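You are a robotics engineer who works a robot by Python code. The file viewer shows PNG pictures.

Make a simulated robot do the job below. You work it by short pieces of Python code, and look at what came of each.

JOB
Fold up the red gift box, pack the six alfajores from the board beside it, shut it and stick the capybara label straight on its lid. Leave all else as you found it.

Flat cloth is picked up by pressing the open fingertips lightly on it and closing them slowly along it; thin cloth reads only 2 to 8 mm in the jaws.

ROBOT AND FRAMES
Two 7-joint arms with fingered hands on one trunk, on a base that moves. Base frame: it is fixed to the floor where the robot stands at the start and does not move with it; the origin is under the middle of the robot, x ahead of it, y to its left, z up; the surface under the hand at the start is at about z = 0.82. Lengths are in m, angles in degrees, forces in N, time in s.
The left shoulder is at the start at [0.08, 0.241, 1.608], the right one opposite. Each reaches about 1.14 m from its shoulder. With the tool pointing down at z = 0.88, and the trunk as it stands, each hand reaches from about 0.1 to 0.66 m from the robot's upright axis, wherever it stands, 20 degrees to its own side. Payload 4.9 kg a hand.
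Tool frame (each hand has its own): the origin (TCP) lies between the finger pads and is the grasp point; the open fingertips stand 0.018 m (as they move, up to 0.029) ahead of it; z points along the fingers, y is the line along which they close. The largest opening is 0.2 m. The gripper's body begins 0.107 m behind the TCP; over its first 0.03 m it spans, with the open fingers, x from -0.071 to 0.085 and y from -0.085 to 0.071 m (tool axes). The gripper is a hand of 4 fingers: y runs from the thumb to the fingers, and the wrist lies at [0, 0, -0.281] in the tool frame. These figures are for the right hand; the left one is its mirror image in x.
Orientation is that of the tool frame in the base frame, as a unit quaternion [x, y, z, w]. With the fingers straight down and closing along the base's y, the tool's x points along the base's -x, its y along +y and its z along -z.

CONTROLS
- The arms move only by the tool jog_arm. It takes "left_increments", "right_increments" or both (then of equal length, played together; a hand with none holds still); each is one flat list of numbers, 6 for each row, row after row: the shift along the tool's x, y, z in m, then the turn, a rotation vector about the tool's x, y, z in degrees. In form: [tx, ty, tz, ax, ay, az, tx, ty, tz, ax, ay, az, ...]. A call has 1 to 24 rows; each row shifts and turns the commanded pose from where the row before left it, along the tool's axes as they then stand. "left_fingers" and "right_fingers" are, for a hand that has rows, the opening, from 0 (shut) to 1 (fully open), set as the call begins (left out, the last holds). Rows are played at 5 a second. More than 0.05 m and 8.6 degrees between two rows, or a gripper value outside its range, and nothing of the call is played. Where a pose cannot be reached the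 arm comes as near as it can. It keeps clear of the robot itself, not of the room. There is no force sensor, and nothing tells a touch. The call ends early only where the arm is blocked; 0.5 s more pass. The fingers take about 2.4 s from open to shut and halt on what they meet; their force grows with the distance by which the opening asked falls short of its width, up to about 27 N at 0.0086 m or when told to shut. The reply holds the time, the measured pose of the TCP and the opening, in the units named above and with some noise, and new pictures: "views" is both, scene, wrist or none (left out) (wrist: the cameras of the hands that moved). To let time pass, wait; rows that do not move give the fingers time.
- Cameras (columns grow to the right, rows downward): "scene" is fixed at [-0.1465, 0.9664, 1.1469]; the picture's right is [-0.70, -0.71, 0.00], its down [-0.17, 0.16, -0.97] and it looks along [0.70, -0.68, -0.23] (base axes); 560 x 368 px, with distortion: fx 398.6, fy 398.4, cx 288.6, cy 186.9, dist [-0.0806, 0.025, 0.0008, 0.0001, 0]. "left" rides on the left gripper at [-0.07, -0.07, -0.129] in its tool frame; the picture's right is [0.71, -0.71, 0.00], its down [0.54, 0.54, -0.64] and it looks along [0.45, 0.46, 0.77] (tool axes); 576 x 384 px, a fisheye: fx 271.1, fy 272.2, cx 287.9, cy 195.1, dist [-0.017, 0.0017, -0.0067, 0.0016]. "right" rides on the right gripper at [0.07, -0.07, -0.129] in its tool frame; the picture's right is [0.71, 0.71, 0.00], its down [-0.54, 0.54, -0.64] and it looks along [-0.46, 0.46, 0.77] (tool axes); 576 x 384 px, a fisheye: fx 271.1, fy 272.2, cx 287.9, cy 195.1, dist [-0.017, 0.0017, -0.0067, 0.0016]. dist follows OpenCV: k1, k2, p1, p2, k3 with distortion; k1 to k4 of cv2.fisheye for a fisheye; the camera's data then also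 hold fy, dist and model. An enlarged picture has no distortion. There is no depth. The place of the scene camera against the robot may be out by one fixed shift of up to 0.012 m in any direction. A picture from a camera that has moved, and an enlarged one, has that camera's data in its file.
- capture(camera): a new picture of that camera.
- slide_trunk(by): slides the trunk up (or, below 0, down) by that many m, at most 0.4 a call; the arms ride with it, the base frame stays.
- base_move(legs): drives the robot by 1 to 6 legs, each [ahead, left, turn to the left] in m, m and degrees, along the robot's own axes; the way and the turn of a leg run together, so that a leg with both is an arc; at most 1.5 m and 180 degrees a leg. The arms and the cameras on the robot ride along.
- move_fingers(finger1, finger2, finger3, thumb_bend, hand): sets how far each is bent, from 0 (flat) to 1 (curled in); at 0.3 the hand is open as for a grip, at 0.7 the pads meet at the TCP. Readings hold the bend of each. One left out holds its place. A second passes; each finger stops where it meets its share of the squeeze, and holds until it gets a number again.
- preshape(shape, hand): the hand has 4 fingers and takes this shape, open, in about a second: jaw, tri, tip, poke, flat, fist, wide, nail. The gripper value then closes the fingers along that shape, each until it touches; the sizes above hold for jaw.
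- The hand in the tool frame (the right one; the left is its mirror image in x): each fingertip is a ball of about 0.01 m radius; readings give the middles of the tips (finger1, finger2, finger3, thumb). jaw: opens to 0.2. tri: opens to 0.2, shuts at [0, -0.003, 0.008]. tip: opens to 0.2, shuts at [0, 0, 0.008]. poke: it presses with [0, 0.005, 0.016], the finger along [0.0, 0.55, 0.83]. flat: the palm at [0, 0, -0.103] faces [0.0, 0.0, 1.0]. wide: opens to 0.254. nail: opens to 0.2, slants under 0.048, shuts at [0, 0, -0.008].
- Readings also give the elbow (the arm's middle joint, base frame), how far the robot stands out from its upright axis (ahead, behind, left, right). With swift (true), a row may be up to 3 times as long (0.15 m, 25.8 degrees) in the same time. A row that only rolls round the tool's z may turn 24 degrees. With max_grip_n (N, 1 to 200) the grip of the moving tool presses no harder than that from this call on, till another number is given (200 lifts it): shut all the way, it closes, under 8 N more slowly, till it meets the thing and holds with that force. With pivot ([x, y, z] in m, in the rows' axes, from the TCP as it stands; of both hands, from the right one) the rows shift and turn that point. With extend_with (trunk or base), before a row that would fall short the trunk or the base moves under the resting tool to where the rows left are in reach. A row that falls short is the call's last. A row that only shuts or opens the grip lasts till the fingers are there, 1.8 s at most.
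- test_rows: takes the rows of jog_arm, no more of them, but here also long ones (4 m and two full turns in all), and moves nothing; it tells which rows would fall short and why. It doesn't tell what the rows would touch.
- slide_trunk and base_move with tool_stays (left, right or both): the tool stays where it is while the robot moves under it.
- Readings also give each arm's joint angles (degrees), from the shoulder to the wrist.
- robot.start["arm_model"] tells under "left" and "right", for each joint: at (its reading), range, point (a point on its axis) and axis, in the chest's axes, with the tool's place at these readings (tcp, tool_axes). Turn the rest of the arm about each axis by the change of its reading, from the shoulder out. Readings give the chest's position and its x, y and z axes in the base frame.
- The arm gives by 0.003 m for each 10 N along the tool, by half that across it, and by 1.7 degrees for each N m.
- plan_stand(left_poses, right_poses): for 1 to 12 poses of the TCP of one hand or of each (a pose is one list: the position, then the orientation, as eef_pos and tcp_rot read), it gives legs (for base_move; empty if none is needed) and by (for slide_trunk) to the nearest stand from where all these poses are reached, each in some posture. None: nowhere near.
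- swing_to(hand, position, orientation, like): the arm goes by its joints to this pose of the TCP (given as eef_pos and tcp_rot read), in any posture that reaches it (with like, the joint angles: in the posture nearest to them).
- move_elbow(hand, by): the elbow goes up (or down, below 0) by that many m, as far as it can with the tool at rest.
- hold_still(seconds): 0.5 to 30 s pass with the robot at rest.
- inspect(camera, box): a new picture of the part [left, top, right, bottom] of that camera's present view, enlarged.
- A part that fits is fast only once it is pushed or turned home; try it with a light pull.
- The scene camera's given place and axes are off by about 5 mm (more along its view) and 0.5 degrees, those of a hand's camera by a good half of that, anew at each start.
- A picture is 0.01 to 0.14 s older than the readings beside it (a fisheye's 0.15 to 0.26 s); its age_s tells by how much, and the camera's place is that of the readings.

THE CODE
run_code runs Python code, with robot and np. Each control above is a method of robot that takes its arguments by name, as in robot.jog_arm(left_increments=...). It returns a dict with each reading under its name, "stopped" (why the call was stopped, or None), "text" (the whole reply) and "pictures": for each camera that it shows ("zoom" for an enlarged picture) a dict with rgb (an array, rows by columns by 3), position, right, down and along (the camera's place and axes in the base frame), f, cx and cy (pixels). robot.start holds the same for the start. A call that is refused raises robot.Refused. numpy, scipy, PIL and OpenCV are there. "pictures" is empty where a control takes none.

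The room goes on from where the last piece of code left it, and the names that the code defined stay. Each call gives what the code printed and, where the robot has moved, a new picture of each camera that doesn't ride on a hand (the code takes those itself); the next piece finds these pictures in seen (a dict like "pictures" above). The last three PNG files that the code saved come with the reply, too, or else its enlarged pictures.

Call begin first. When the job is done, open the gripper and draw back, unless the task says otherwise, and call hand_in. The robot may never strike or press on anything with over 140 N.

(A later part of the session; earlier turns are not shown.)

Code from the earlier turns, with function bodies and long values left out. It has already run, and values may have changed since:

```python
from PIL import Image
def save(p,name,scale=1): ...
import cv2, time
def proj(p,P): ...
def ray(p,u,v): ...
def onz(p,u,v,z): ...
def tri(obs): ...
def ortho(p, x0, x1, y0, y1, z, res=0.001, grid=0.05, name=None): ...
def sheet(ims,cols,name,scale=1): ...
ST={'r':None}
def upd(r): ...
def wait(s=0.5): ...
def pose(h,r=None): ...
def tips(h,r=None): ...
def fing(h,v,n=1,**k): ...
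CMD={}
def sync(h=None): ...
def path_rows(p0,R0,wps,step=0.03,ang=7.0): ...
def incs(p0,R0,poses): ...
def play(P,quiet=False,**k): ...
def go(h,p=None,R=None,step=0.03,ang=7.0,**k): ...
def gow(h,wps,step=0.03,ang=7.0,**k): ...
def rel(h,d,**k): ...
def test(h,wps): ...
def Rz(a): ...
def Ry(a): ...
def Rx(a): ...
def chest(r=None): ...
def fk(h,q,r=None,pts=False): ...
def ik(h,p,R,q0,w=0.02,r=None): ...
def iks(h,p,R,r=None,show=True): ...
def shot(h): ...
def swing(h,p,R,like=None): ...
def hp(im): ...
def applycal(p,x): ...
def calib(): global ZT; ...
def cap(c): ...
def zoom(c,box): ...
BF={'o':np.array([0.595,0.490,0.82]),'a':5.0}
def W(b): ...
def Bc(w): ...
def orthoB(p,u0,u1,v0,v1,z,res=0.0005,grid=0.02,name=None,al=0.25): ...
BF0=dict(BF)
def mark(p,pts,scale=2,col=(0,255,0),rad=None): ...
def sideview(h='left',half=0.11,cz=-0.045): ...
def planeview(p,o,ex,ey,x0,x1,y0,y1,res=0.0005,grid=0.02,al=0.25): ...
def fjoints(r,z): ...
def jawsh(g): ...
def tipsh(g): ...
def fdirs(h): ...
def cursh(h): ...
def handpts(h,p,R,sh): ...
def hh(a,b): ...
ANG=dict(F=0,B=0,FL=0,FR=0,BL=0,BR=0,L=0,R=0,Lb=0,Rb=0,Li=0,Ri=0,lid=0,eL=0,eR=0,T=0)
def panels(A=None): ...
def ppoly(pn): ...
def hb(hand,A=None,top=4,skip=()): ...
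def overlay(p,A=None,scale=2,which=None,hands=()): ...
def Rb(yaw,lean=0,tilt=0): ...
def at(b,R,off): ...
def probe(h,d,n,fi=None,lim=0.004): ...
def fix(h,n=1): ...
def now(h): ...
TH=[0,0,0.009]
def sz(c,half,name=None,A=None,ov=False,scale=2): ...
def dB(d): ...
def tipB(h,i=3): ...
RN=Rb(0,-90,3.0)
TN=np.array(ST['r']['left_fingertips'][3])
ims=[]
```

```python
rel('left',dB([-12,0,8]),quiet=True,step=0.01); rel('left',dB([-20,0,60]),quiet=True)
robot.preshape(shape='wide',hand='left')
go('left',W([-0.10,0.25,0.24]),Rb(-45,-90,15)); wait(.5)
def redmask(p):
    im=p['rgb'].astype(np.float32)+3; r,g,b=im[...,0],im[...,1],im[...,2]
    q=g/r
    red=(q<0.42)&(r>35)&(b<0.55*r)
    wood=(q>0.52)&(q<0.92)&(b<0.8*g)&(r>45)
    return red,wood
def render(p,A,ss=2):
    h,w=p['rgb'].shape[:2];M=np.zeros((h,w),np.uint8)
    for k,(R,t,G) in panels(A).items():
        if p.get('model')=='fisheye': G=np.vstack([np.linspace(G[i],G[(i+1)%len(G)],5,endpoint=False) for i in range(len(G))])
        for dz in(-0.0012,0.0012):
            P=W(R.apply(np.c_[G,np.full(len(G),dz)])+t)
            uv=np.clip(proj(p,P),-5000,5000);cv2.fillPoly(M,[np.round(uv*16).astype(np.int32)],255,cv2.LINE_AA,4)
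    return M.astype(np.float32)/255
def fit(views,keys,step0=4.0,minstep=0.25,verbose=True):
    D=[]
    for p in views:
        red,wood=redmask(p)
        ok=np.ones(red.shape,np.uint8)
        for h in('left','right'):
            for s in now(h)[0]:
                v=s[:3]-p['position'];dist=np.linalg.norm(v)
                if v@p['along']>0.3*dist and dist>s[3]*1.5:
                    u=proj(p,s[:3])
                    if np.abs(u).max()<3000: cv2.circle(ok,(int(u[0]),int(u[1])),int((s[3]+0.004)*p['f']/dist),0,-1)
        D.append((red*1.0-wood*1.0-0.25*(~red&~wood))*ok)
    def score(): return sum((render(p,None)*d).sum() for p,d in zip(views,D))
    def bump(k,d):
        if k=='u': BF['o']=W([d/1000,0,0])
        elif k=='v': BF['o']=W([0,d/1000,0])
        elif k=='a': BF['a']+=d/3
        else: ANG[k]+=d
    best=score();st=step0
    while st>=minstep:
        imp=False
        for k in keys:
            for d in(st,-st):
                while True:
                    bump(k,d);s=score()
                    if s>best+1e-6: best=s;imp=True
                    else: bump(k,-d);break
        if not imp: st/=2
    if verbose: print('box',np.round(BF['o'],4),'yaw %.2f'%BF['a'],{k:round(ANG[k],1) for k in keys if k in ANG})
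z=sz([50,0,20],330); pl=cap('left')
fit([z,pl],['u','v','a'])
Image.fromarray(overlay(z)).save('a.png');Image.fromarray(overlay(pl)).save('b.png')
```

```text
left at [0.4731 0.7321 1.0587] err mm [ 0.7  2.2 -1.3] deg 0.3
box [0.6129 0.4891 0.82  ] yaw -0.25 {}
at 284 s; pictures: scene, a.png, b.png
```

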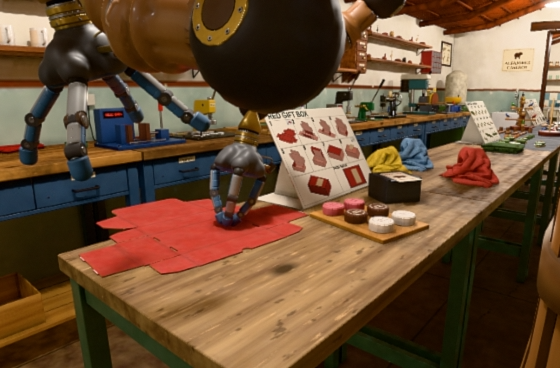

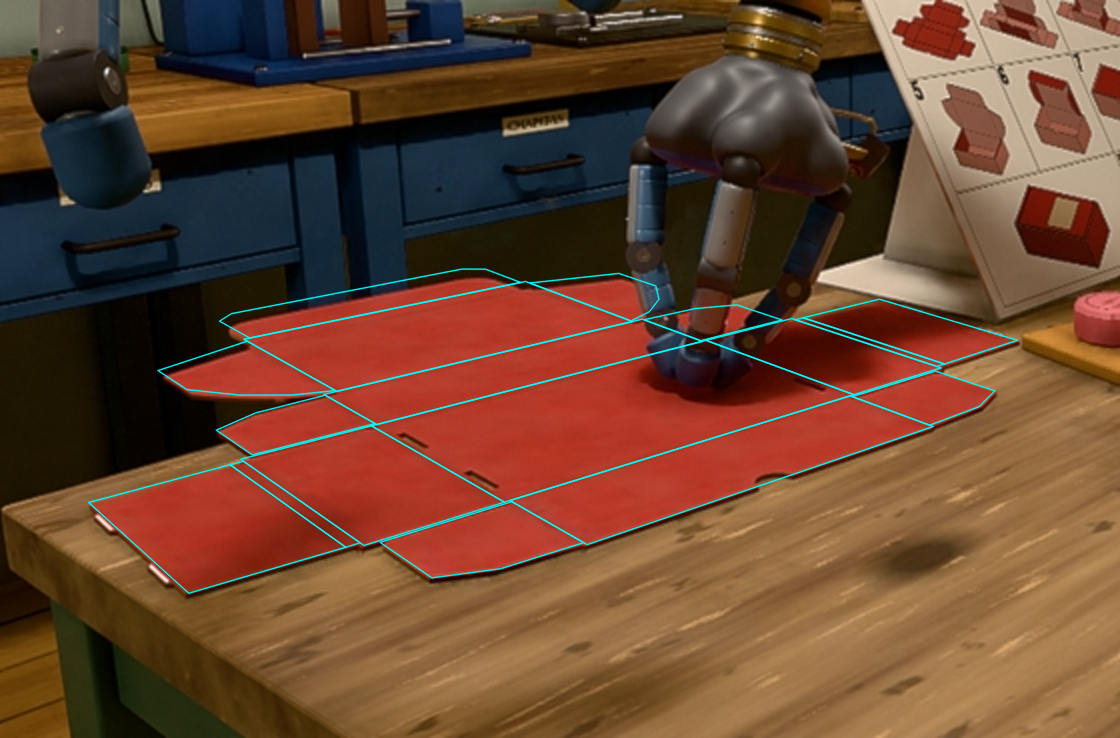

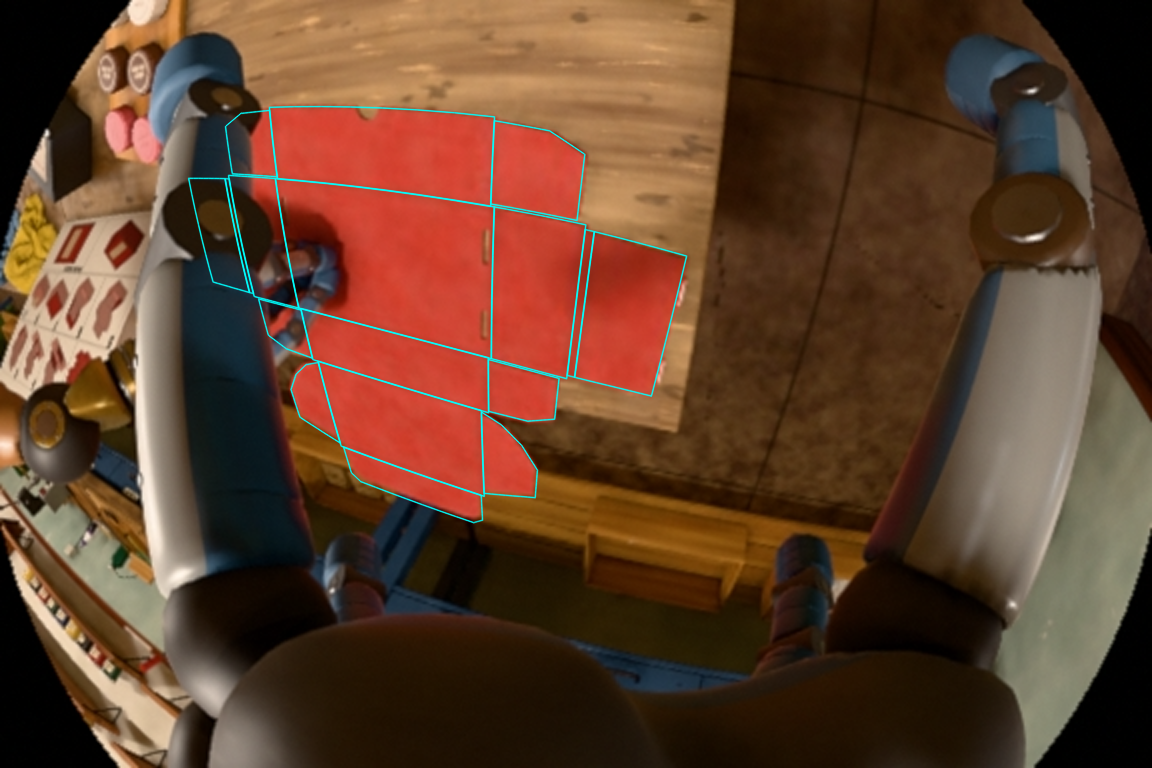

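```python
def TW(t): return BF0['o']+Rz(5.3).apply(np.array(t,float)/1000)     # table frame, mm, origin at the blank's first centre
def TB(w): return Rz(-5.3).apply(np.array(w)-BF0['o'])*1000
rel('right',[0,0,0.04],quiet=True)
go('left',[0.35,0.95,1.05],Rb(-20,0,0)); print(ST['r']['left_joint angles'])
RD=Rb(135)
fing('right',0.55,2)
go('right',at([0,0,40],RD,[0,0,.008]),RD); fix('right')
go('right',at([0,0,17],RD,[0,0,.008]),RD,step=0.01)
probe('right',[0,0,-0.0015],7,lim=0.003)
```

```text
left at [0.3482 0.9522 1.0477] err mm [-1.8  2.2 -2.3] deg 0.3
[107.3, 50.7, -106.0, 117.5, 48.3, -95.6, -11.4]
right at [0.6131 0.4882 0.8676] err mm [ 0.2 -0.9 -0.4] deg 0.4
right fixed [-0.5  1.  -0.5] deg 0.4
right at [0.6127 0.4895 0.8454] err mm [-0.2  0.4  0.4] deg 0.4
0 cmd [ 0.   0.  23.5] lag 0.3 ang 0.4 tips [15.1 16.1 16.4 15.5] 
1 cmd [ 0.  0. 22.] lag 1.6 ang 0.2 tips [15.1 15.8 16.  15.4] 
2 cmd [ 0.   0.  20.5] lag 2.9 ang 0.4 tips [15.1 15.7 15.6 15.1] 
3 cmd [ 0.  0. 19.] lag 2.6 ang 0.4 tips [13.5 14.  13.2 13.2] 
4 cmd [ 0.   0.  17.5] lag 4.0 ang 0.4 tips [13.5 13.9 13.5 13.1]
at 297 s; pictures: scene
```

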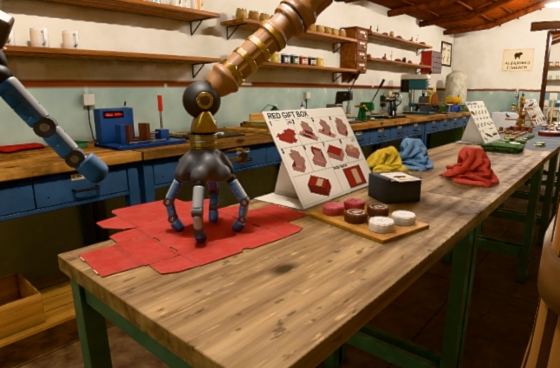

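```python
zc=CMD['right'][0][2]
def dragto(h,tu,tv,yaw,step=0.012):
    p0,R0=CMD[h]; o1=TW([tu,tv,0]); D=Rz(yaw-BF['a'])
    p1=o1+D.apply(p0-BF['o']); go(h,p1,D*R0,step=step,ang=3); BF['o']=o1;BF['a']=yaw
dragto('right',0,60,5.3)
z=sz([50,0,20],330); fit([z],['u','v','a']); print(TB(BF['o']), np.round(Bc(tips('right'))*1000))
Image.fromarray(overlay(z)).save('a.png')
```

```text
right at [0.5952 0.5488 0.8426] err mm [ 3.8 -2.1  5.1] deg 0.4
box [0.6119 0.4903 0.82  ] yaw -0.03 {}
[14.8668 -2.2369  0.    ] [[-58.  10.  14.]
 [-66.  99.  15.]
 [ 25. 111.  14.]
 [ 34.  18.  15.]]
at 301 s; pictures: scene, a.png
```

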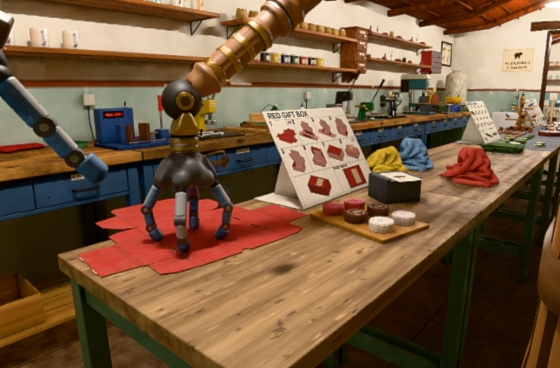

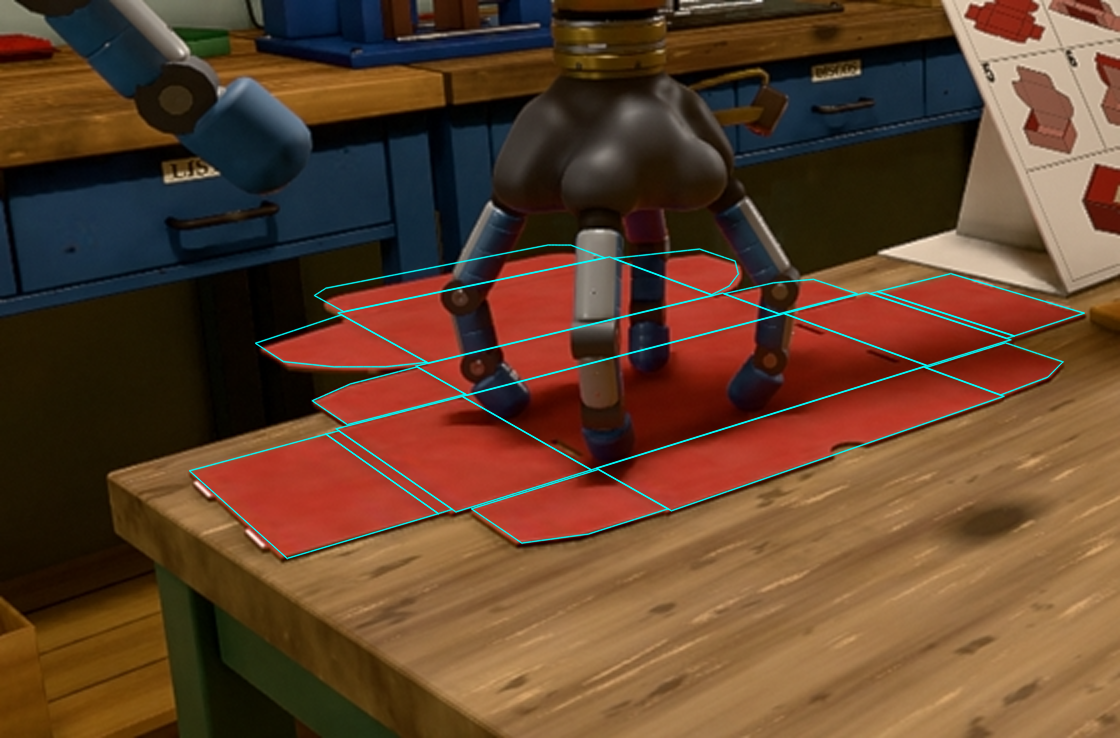

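```python
rel('right',[0,0,0.04],quiet=True)
robot.move_fingers(hand='right',finger1=0,finger2=0,finger3=0,thumb_bend=0); wait(2); print(ST['r']['right_fingertips'])
RD=Rb(135)
go('right',at([0,-10,30],RD,[0,0,-.012]),RD); fix('right')
go('right',at([0,-10,18],RD,[0,0,-.012]),RD,step=0.01)
probe('right',[0,0,-0.002],7,lim=0.004); print(ST['r']['right_fingertips'])
dragto('right',5,30,2.5)
z=sz([50,0,20],330); fit([z],['u','v','a']); print(TB(BF['o']), np.round(Bc(tips('right'))*1000))
```

```text
[[0.1183, -0.0003, -0.0007], [0.0, 0.1186, -0.0013], [-0.12, 0.0006, -0.0008], [-0.0001, -0.1268, -0.005]]
right at [0.6155 0.4798 0.838 ] err mm [ 3.6 -0.5  0. ] deg 0.3
right fixed [-0.7 -0.   0.1] deg 0.1
right at [0.6094 0.479  0.8251] err mm [-2.5 -1.3 -0.9] deg 0.2
0 cmd [  0. -10.   4.] lag -0.4 ang 0.3 tips [13.9 14.5 14.1 17. ] 
1 cmd [  0. -10.   2.] lag 0.3 ang 0.2 tips [12.9 13.1 13.  15.8] 
2 cmd [  0. -10.   0.] lag 0.1 ang 0.4 tips [10.3 11.1 11.9 13.4] 
3 cmd [  0. -10.  -2.] lag 2.0 ang 0.1 tips [10.1 10.6 10.2 13.7] 
4 cmd [  0. -10.  -4.] lag 3.4 ang 0.4 tips [10.  10.4 10.1 12.7] 
5 cmd [  0. -10.  -6.] lag 5.4 ang 0.5 tips [10.6 10.7 10.3 12.4] 
[[0.1422, 0.0001, -0.0116], [0.0003, 0.1398, -0.0103], [-0.1396, -0.0022, -0.0105], [-0.0006, -0.1414, -0.014]]
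right at [0.5994 0.5113 0.8196] err mm [-0.1 -0.2  5.6] deg 0.9
box [0.6019 0.5154 0.82  ] yaw 1.17 {}
[ 7.2097 23.646   0.    ] [[-102. -107.   11.]
 [-103.   95.   12.]
 [  96.   96.   10.]
 [  99. -103.   12.]]
at 315 s; pictures: scene, 345_zoom.png
```

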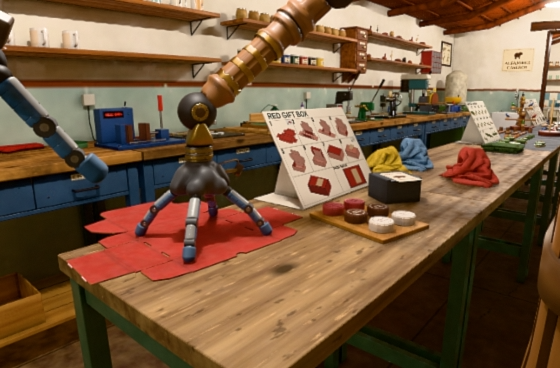

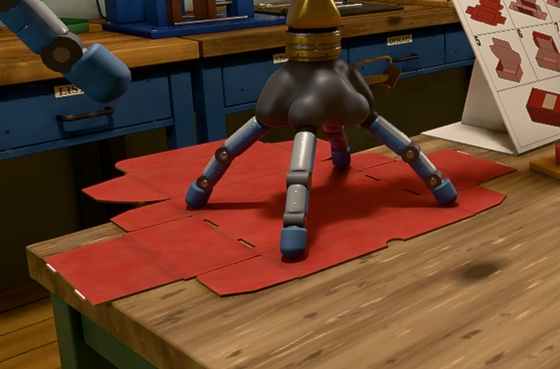

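```python
rel('right',[0,0,0.001],quiet=True)
dragto('right',0,70,5.3); dragto('right',-100,188,5.3)
z=sz([50,0,20],330); fit([z],['u','v','a']); print(TB(BF['o']), np.round(Bc(tips('right'))*1000))
Image.fromarray(overlay(z)).save('a.png'); print(ST['r']['right_joint angles'])
```

```text
right at [0.5882 0.5552 0.8198] err mm [-0.2 -1.6  4.8] deg 0.6
right at [0.4778 0.6647 0.8191] err mm [-0.1 -0.4  4.1] deg 0.7
box [0.4976 0.6527 0.82  ] yaw 5.30 {}
[-84. 170.   0.] [[-116.  -90.   10.]
 [-120.  113.   11.]
 [  80.  114.   10.]
 [  83.  -84.   12.]]
[-17.9, 60.1, -118.4, 49.1, 82.5, -49.9, -59.0]
at 322 s; pictures: scene, a.png
```

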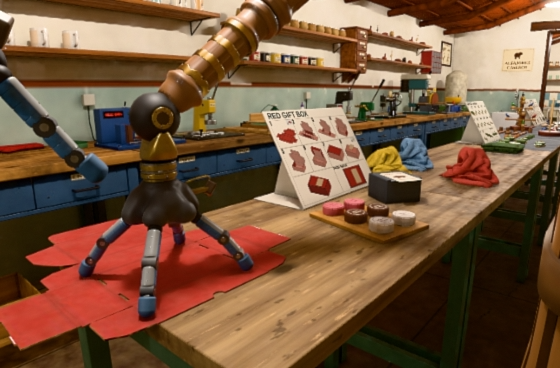

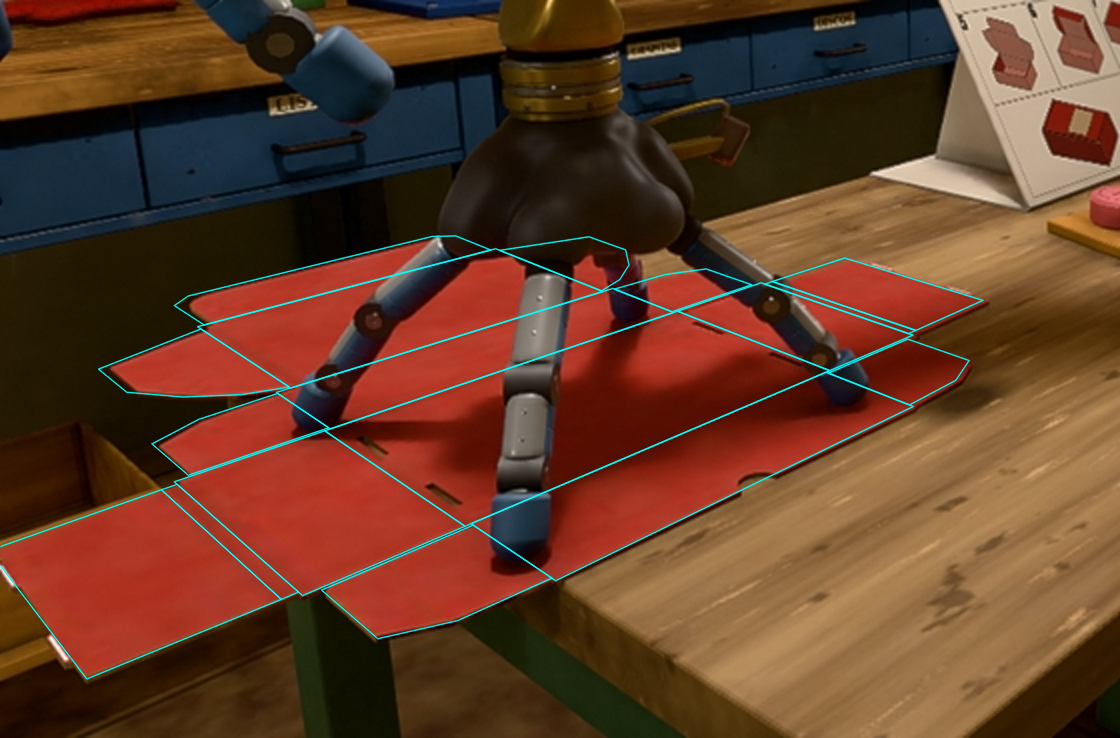

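```python
rel('right',[0,0,0.02],quiet=True)
RD=Rb(135)
go('right',at([0,-40,20],RD,[0,0,-.012]),RD,quiet=True); fix('right')
go('right',at([0,-40,7],RD,[0,0,-.012]),RD,step=0.005)
dragto('right',-86,196,5.3)
rel('right',[0,0,0.04],quiet=True)
z=sz([50,0,20],330); fit([z],['u','v','a']); print(TB(BF['o']))
robot.preshape(shape='jaw',hand='right'); fing('right',0,3,max_grip_n=8)
RH=Rb(135,90,20)
go('right',at([10,-50,30],RH,[0,0,.009]),RH,quiet=True); fix('right')
go('right',at([10,-50,13],RH,[0,0,.009]),RH,step=0.005); print(np.round(Bc(tips('right'))*1000,1))
robot.preshape(shape='poke',hand='left'); wait(2)
RL=Rb(0,0,38)
for b in ([-175,105,-14],[-135,105,-14],[-135,105,20],[-75,90,60]):
    hp_=handpts('left',at(b,RL,TH),RL,'poke'); print(hh(hp_,now('right')),hb(hp_))
o=iks('left',at([-175,105,-14],RL,TH),RL); print(ST['r']['left_joint angles'])
```

```text
right fixed [ 0.5 -0.8  0.5] deg 0.2
right at [0.5012 0.6124 0.8203] err mm [-0.1 -0.5  5.3] deg 0.4
right at [0.4995 0.6377 0.82  ] err mm [ 2.6 -0.9  5. ] deg 0.5
box [0.4933 0.6724 0.82  ] yaw 4.30 {}
[-86.4476 190.0081   0.    ]
right fixed [0.5 0.2 0.3] deg 0.4
right at [0.5081 0.6197 0.8465] err mm [ 0.9 -0.5  5. ] deg 0.3
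[[  5.  -56.7  14.2]
 [  2.7 -42.6  19.8]
 [ 18.  -43.3  19.1]
 [ 18.8 -58.4  15.6]]
(162, 'f2m', 'f2m') [(-24, 'table', 'f4t'), (20, 'F', 'f4t'), (24, 'FL', 'f4t'), (80, 'floor', 'f2d')]
(139, 'f2m', 'f2m') [(-24, 'table', 'f4t'), (-3, 'F', 'f4d'), (0, 'FL', 'f4d'), (49, 'floor', 'f2d')]
(136, 'f1m', 'f2m') [(7, 'F', 'f4t'), (8, 'FL', 'f4t'), (10, 'table', 'f4t'), (51, 'floor', 'f4t')]
(75, 'f1m', 'f2p') [(46, 'F', 'f4t'), (46, 'floor', 'f4t'), (49, 'table', 'f4t'), (51, 'FL', 'f4t')]
left [ 107.   49. -147.  104.    7.  -39.   48.] e 8.18 elbow [-0.08  0.96  1.29] margin 0
left [ 17. -36.   6. 105.  28. -36. -40.] e 0.00 elbow [-0.19  0.57  1.22] margin 30
left [ 15. -36.   7. 105.  28. -35. -37.] e 0.00 elbow [-0.2   0.58  1.22] margin 30
left [  7. -36.   9. 105.  25. -33. -29.] e 0.00 elbow [-0.21  0.61  1.22] margin 30
left [ -8. -38.  13. 105.  16. -30. -11.] e 0.00 elbow [-0.23  0.68  1.23] margin 28
left [-14. -39.  14. 105.  12. -29.  -4.] e 0.00 elbow [-0.23  0.7   1.23] margin 27
left [ -52.   44.  147.  102.    7.  -77. -105.] e 7.49 elbow [0.23 0.46 1.26] margin 0
[107.1, 50.6, -105.9, 117.6, 48.4, -95.8, -11.2]
at 344 s; pictures: scene, 358_zoom.png
```

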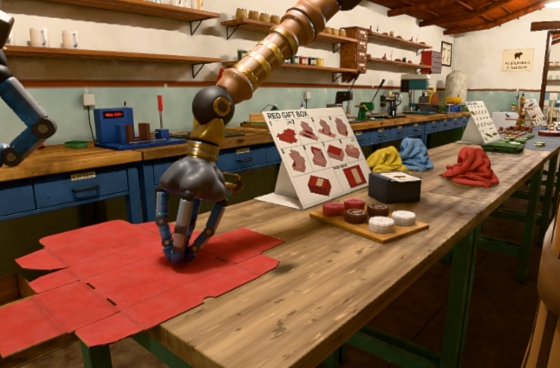

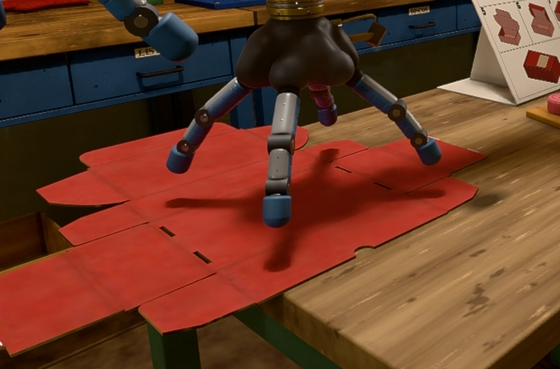

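```python
p1=np.array([0.38,0.90,1.02]); q,e=ik('left',p1,RL,[7,-25,9,120,25,-55,-29]); print(q,e)
swing('left',p1,RL,q)
go('left',at([-185,125,60],RL,TH),RL); fix('left')
go('left',at([-180,112,-19],RL,TH),RL,step=0.015); fix('left')
go('left',at([-135,112,-19],RL,TH),RL,step=0.01); print(tipB('left'))
ps=cap('scene');save(ps,'a.png',2)
```

```text
[ 11.6751 -22.1481  24.5718 124.7115  29.8526 -72.1823 -33.665 ] 1.1281548344371585e-05
left swung to [0.3791 0.8992 1.0204] [12.7, -22.5, 24.2, 125.1, 30.2, -72.3, -34.4] [-0.1159, 0.6296, 1.1794]
left at [0.2969 0.7845 0.8886] err mm [3.  1.8 1.5] deg 0.1
left fixed [-0.8 -1.2 -1.5] deg 0.1
left at [0.3005 0.7687 0.8063] err mm [ 0.6 -1.5 -1.8] deg 0.2
left fixed [-1.8  0.7 -0.9] deg 0.7
left at [0.3431 0.7741 0.81  ] err mm [-1.6  0.6  1.9] deg 0.6
[-137.2  113.1  -16.4]
at 357 s; pictures: scene, a.png
```

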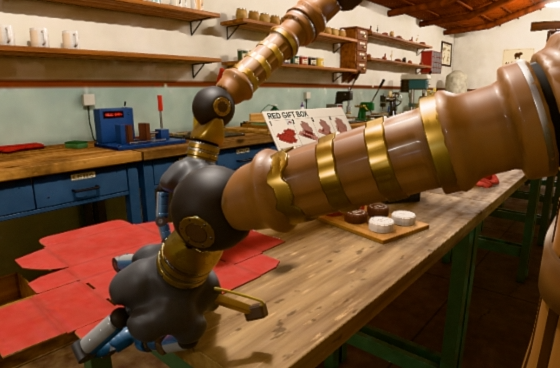

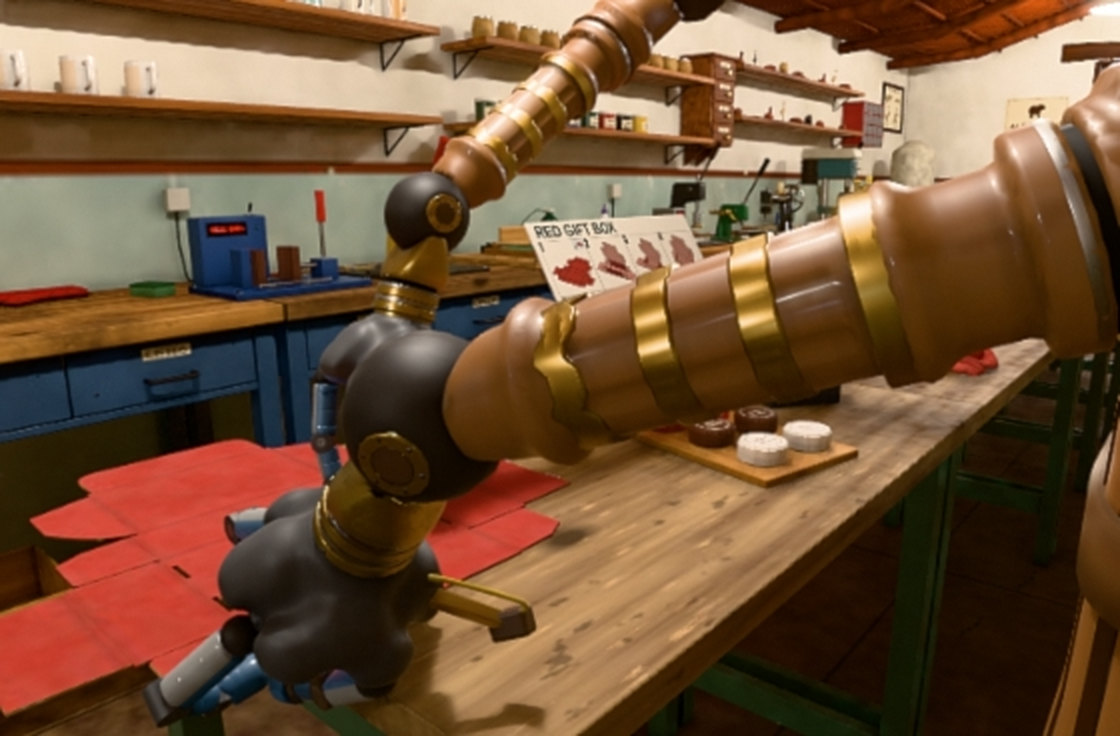

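```python
def arcF(th,v,rho=58,off=13):
    t=np.radians(th); return [-75-rho*np.cos(t)-off*np.sin(t),v,1.5+rho*np.sin(t)-off*np.cos(t)]
def look(name='s.png',extra=(),ov=False,sc=1.4):
    wait(0.5); ps=[cap('left'),cap('right')]+list(extra)
    sheet([overlay(p,None,sc) if ov else cv2.resize(p['rgb'],None,fx=sc,fy=sc,interpolation=cv2.INTER_CUBIC) for p in ps],2,name); return ps
gow('left',[(at(arcF(t,v),RL,TH),RL) for t,v in[(0,110),(12,108),(25,104),(37,98),(50,92)]],step=0.007)
ANG['F']=50
ps=look(extra=[cap('scene')],ov=True); print(tipB('left'),ST['r']['left_fingertips'][3])
```

```text
left at [0.3558 0.7572 0.8624] err mm [-3.2  2.7 -2.3] deg 0.6
[-125.6   95.3   36.1] [0.0004, -0.0001, 0.0081]
at 361 s; pictures: scene, s.png
```

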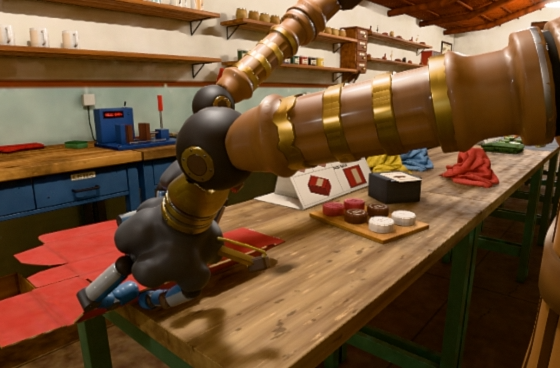

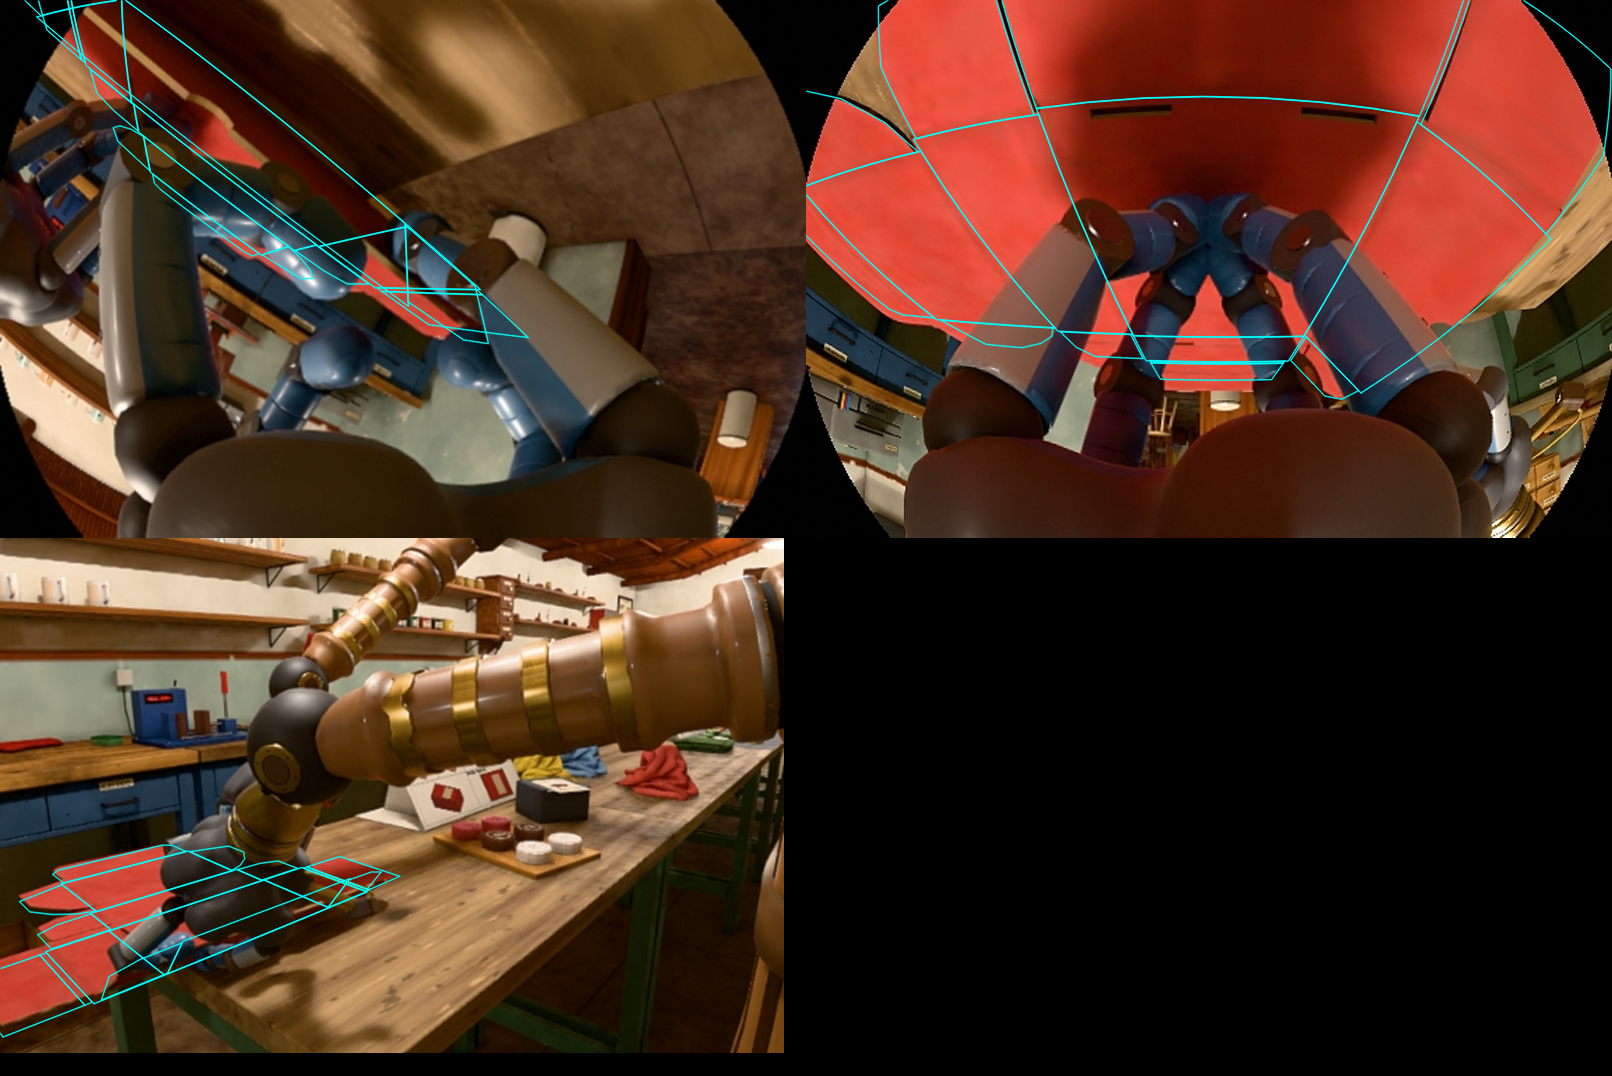

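```python
gow('left',[(at(arcF(t,85,55,11),RL,TH),RL) for t in(60,70,80,90)],step=0.007); wait(.5)
ANG['F']=88; pl=cap('left');pr=cap('right'); print(tipB('left')); fit([pl,pr],['F'])
a=overlay(pl,None,1.4)
rel('left',dB([-45,0,-10]),step=0.01); wait(1)
pl=cap('left');pr=cap('right'); ANG['F']=70; fit([pl,pr],['F'])
sheet([a,overlay(pl,None,1.4),overlay(pr,None,1.4)],2,'s.png')
```

```text
left at [0.393  0.7509 0.882 ] err mm [-2.6  0.6 -1.6] deg 0.6
[-89.6  85.6  57. ]
box [0.4933 0.6724 0.82  ] yaw 4.30 {'F': 70.8}
left at [0.3492 0.7481 0.8723] err mm [-1.5  1.2 -1.3] deg 0.6
box [0.4933 0.6724 0.82  ] yaw 4.30 {'F': 81.0}
at 366 s; pictures: scene, s.png
```

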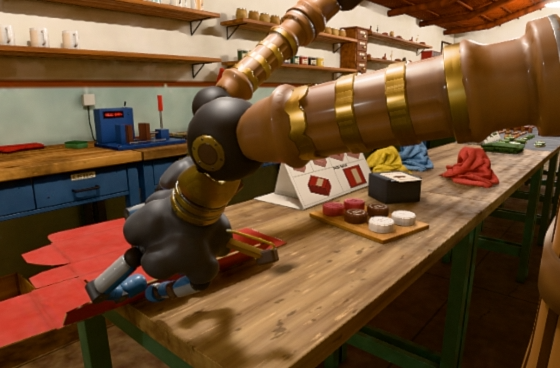

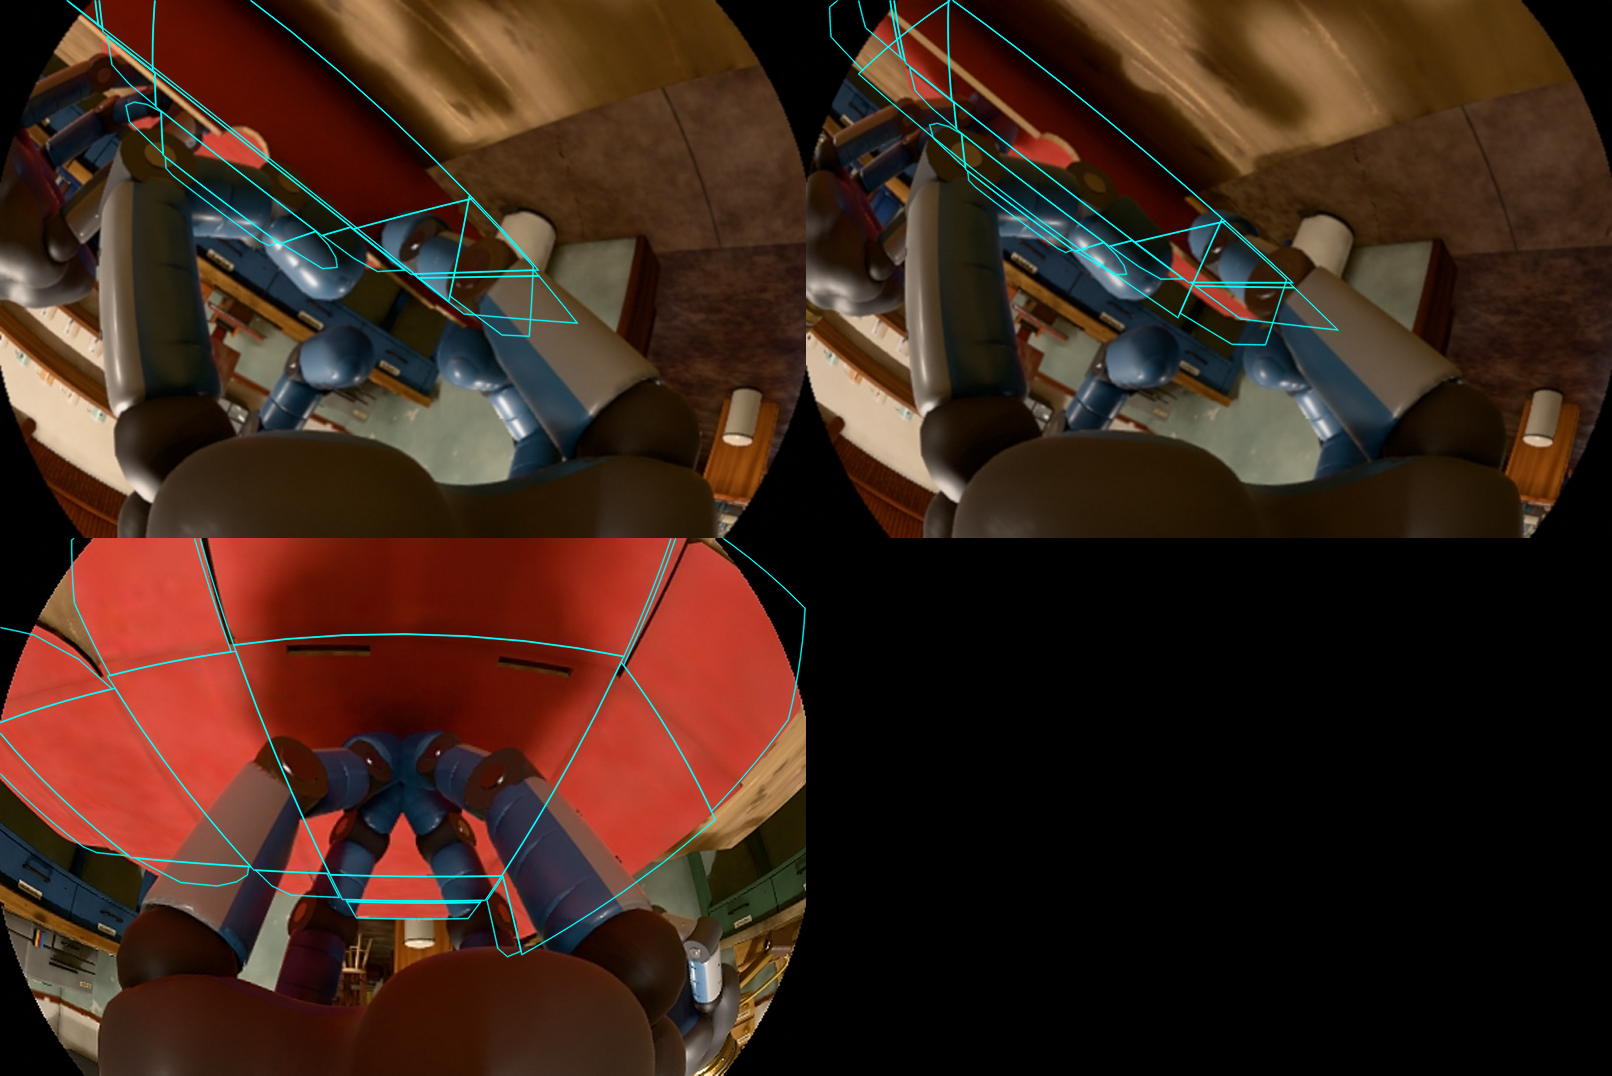

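```python
rel('left',dB([-30,0,0]),quiet=True)
gow('left',[(W([-0.17,0.15,0.16]),RL),(W([-0.03,0.27,0.22]),Rb(-45,-90,20))]); wait(.5); print(ST['r']['left_joint angles'])
z=sz([0,0,30],300); pl=cap('left'); ANG['F']=45
fit([z,pl],['u','v','a','F'])
sheet([overlay(z,None,1.5),overlay(pl,None,1.5)],2,'s.png')
```

```text
left at [0.4385 0.9408 1.0397] err mm [-4.6  1.4 -0.3] deg 0.6
[-86.7, -48.8, 87.7, 96.7, 69.0, -91.2, -41.6]
box [0.5012 0.6752 0.82  ] yaw 0.30 {'F': 47.2}
at 371 s; pictures: scene, s.png
```

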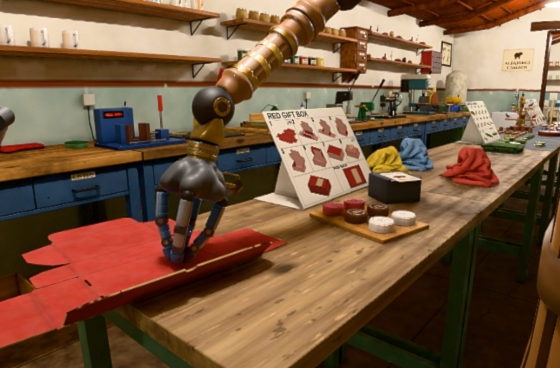

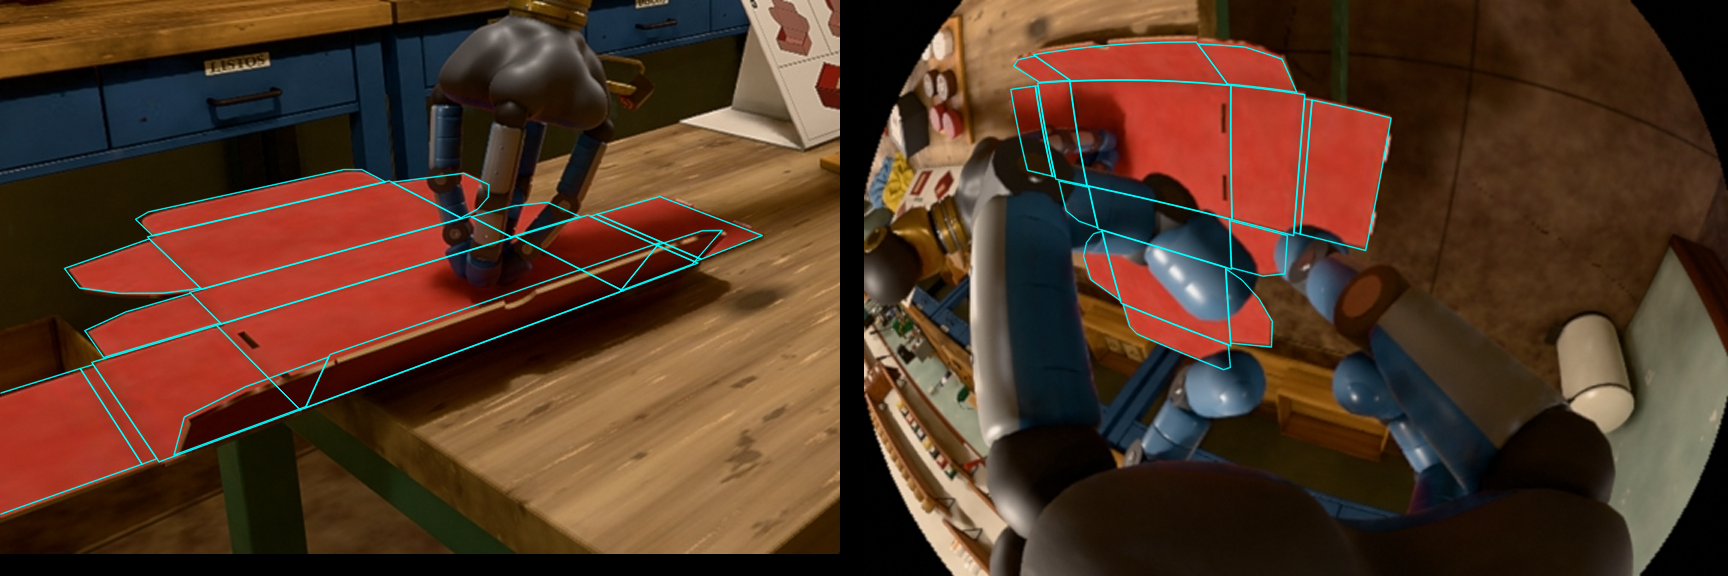

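```python
ANG['F']=45
RH=Rb(135,115,22); RL=Rb(0,0,38)
hr=handpts('right',at([28,-45,13],RH,[0,0,.009]),RH,'jaw0')
for t in (45,90,110,125,135):
    hl=handpts('left',at(arcF(t,65,57,13),RL,TH),RL,'poke'); print(t,hh(hl,hr),hb(hl,{'F':t},3),hb(hr,{'F':t},3))
RL=Rb(-15,-15,42)
for t in (45,90,110,125,135):
    hl=handpts('left',at(arcF(t,55,57,13),RL,TH),RL,'poke'); print(t,hh(hl,hr),hb(hl,{'F':t},3))
print(test('left',[(W([-0.17,0.15,0.16]),RL),(at(arcF(40,55,57,25),RL,TH),RL),(at(arcF(125,55,57,13),RL,TH),RL)]))
```

```text
45 (122, 'f2m', 'f2p') [(1, 'F', 'f4t'), (14, 'FL', 'f3d'), (22, 'table', 'f4t')] [(-4, 'floor', 'f4t'), (-1, 'table', 'f4t'), (22, 'B', 'f4d')]
90 (99, 'f1d', 'f2m') [(1, 'F', 'f4t'), (27, 'FL', 'f3d'), (46, 'floor', 'f4t')] [(-4, 'floor', 'f4t'), (-1, 'table', 'f4t'), (22, 'B', 'f4d')]
110 (80, 'f1d', 'f2m') [(1, 'F', 'f4t'), (33, 'FL', 'f3d'), (46, 'floor', 'f4t')] [(-4, 'floor', 'f4t'), (-1, 'table', 'f4t'), (22, 'B', 'f4d')]
125 (66, 'f1d', 'f2m') [(1, 'F', 'f4t'), (36, 'FL', 'f3d'), (42, 'floor', 'f4t')] [(-4, 'floor', 'f4t'), (-1, 'table', 'f4t'), (22, 'B', 'f4d')]
135 (58, 'f1d', 'f2m') [(1, 'F', 'f4t'), (37, 'FL', 'f3d'), (37, 'floor', 'f4t')] [(-4, 'floor', 'f4t'), (-1, 'table', 'f4t'), (13, 'F', 'f1m')]
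45 (117, 'f2m', 'f2p') [(-1, 'F', 'f3d'), (2, 'FL', 'f3d'), (22, 'table', 'f4d')]
90 (95, 'f2d', 'f2p') [(1, 'F', 'f4t'), (15, 'FL', 'f3d'), (46, 'floor', 'f4t')]
110 (84, 'f2d', 'f2p') [(1, 'F', 'f4t'), (21, 'FL', 'f3d'), (46, 'floor', 'f4d')]
125 (75, 'f2d', 'f2p') [(1, 'F', 'f4t'), (25, 'FL', 'f3d'), (42, 'floor', 'f4d')]
135 (71, 'f2d', 'f2p') [(1, 'F', 'f4t'), (27, 'FL', 'f3d'), (37, 'floor', 'f4d')]
every row is in reach
left fingertips at the last pose, as now bent (base frame): [[0.407, 0.706, 0.912], [0.439, 0.733, 0.935], [0.424, 0.773, 0.912], [0.446, 0.731, 0.877]]
at 371 s; pictures: scene
```

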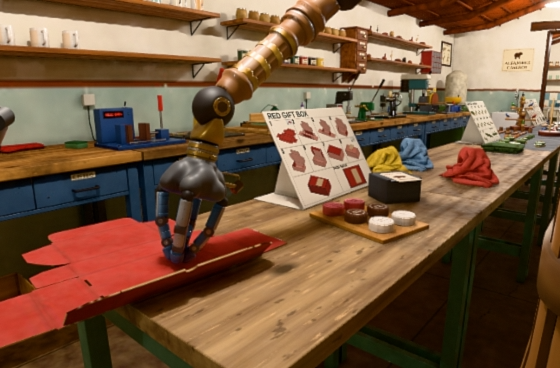

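```python
def hold(h,uv,R,off,zc=15,press=8,up=25):
    go(h,at([uv[0],uv[1],zc+up],R,off),R,quiet=True); fix(h)
    go(h,at([uv[0],uv[1],zc+2],R,off),R,step=0.012,quiet=True)
    go(h,at([uv[0],uv[1],zc-press],R,off),R,step=0.004); print(np.round(Bc(tips(h))*1000,1).tolist())
rel('right',[0,0,0.025],quiet=True)
hold('right',(28,-40),RH,[0,0,.009],zc=17,press=8)
RL=Rb(0,0,38)
gow('left',[(W([-0.19,0.15,0.14]),RL),(at(arcF(35,45,57,45),RL,TH),RL)]); fix('left'); print(ST['r']['left_joint angles'])
gow('left',[(at(arcF(t,45,57,13),RL,TH),RL) for t in range(42,123,10)],step=0.008); wait(1)
pl=cap('left');pr=cap('right'); print(tipB('left'),tipB('right'))
gow('left',[(at(arcF(t,45,57,15),RL,TH),RL) for t in (110,95,80,65)]+[(at([-170,60,70],RL,TH),RL)],step=0.01)
def parkL():
    gow('left',[(W([-0.17,0.15,0.17]),CMD['left'][1]),(W([-0.03,0.27,0.22]),Rb(-45,-90,20))],quiet=True); wait(.5)
parkL()
z=sz([0,0,30],300); pl2=cap('left'); ANG['F']=85
fit([z,pl2],['u','v','a','F'])
sheet([overlay(z,None,1.5),overlay(pl2,None,1.5),overlay(pl,{'F':122},1.5),overlay(pr,{'F':122},1.5)],2,'s.png')
```

```text
right fixed [-1.8  1.2 -0.5] deg 0.5
right at [0.5308 0.6329 0.8449] err mm [-0.1  0.6  7.6] deg 0.4
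[[20.9, -44.2, 14.8], [20.0, -31.4, 17.9], [34.0, -32.0, 17.6], [34.6, -45.9, 14.1]]
left at [0.3473 0.7188 0.8279] err mm [-0.6 -0.6  3.5] deg 0.7
left fixed [-0.7 -0.5  2.1] deg 0.5
[-9.4, -35.2, 9.6, 105.8, 11.1, -33.0, -8.7]
left at [0.438  0.7207 0.8811] err mm [-1.6  0.8 -2.7] deg 0.7
[-56.   46.2  57.9] [ 37.  -44.8  15.1]
left at [0.3256 0.7342 0.8956] err mm [ 0.2 -0.1 -1.5] deg 0.4
box [0.5073 0.6783 0.82  ] yaw -1.62 {'F': 79.2}
at 392 s; pictures: scene, s.png
```

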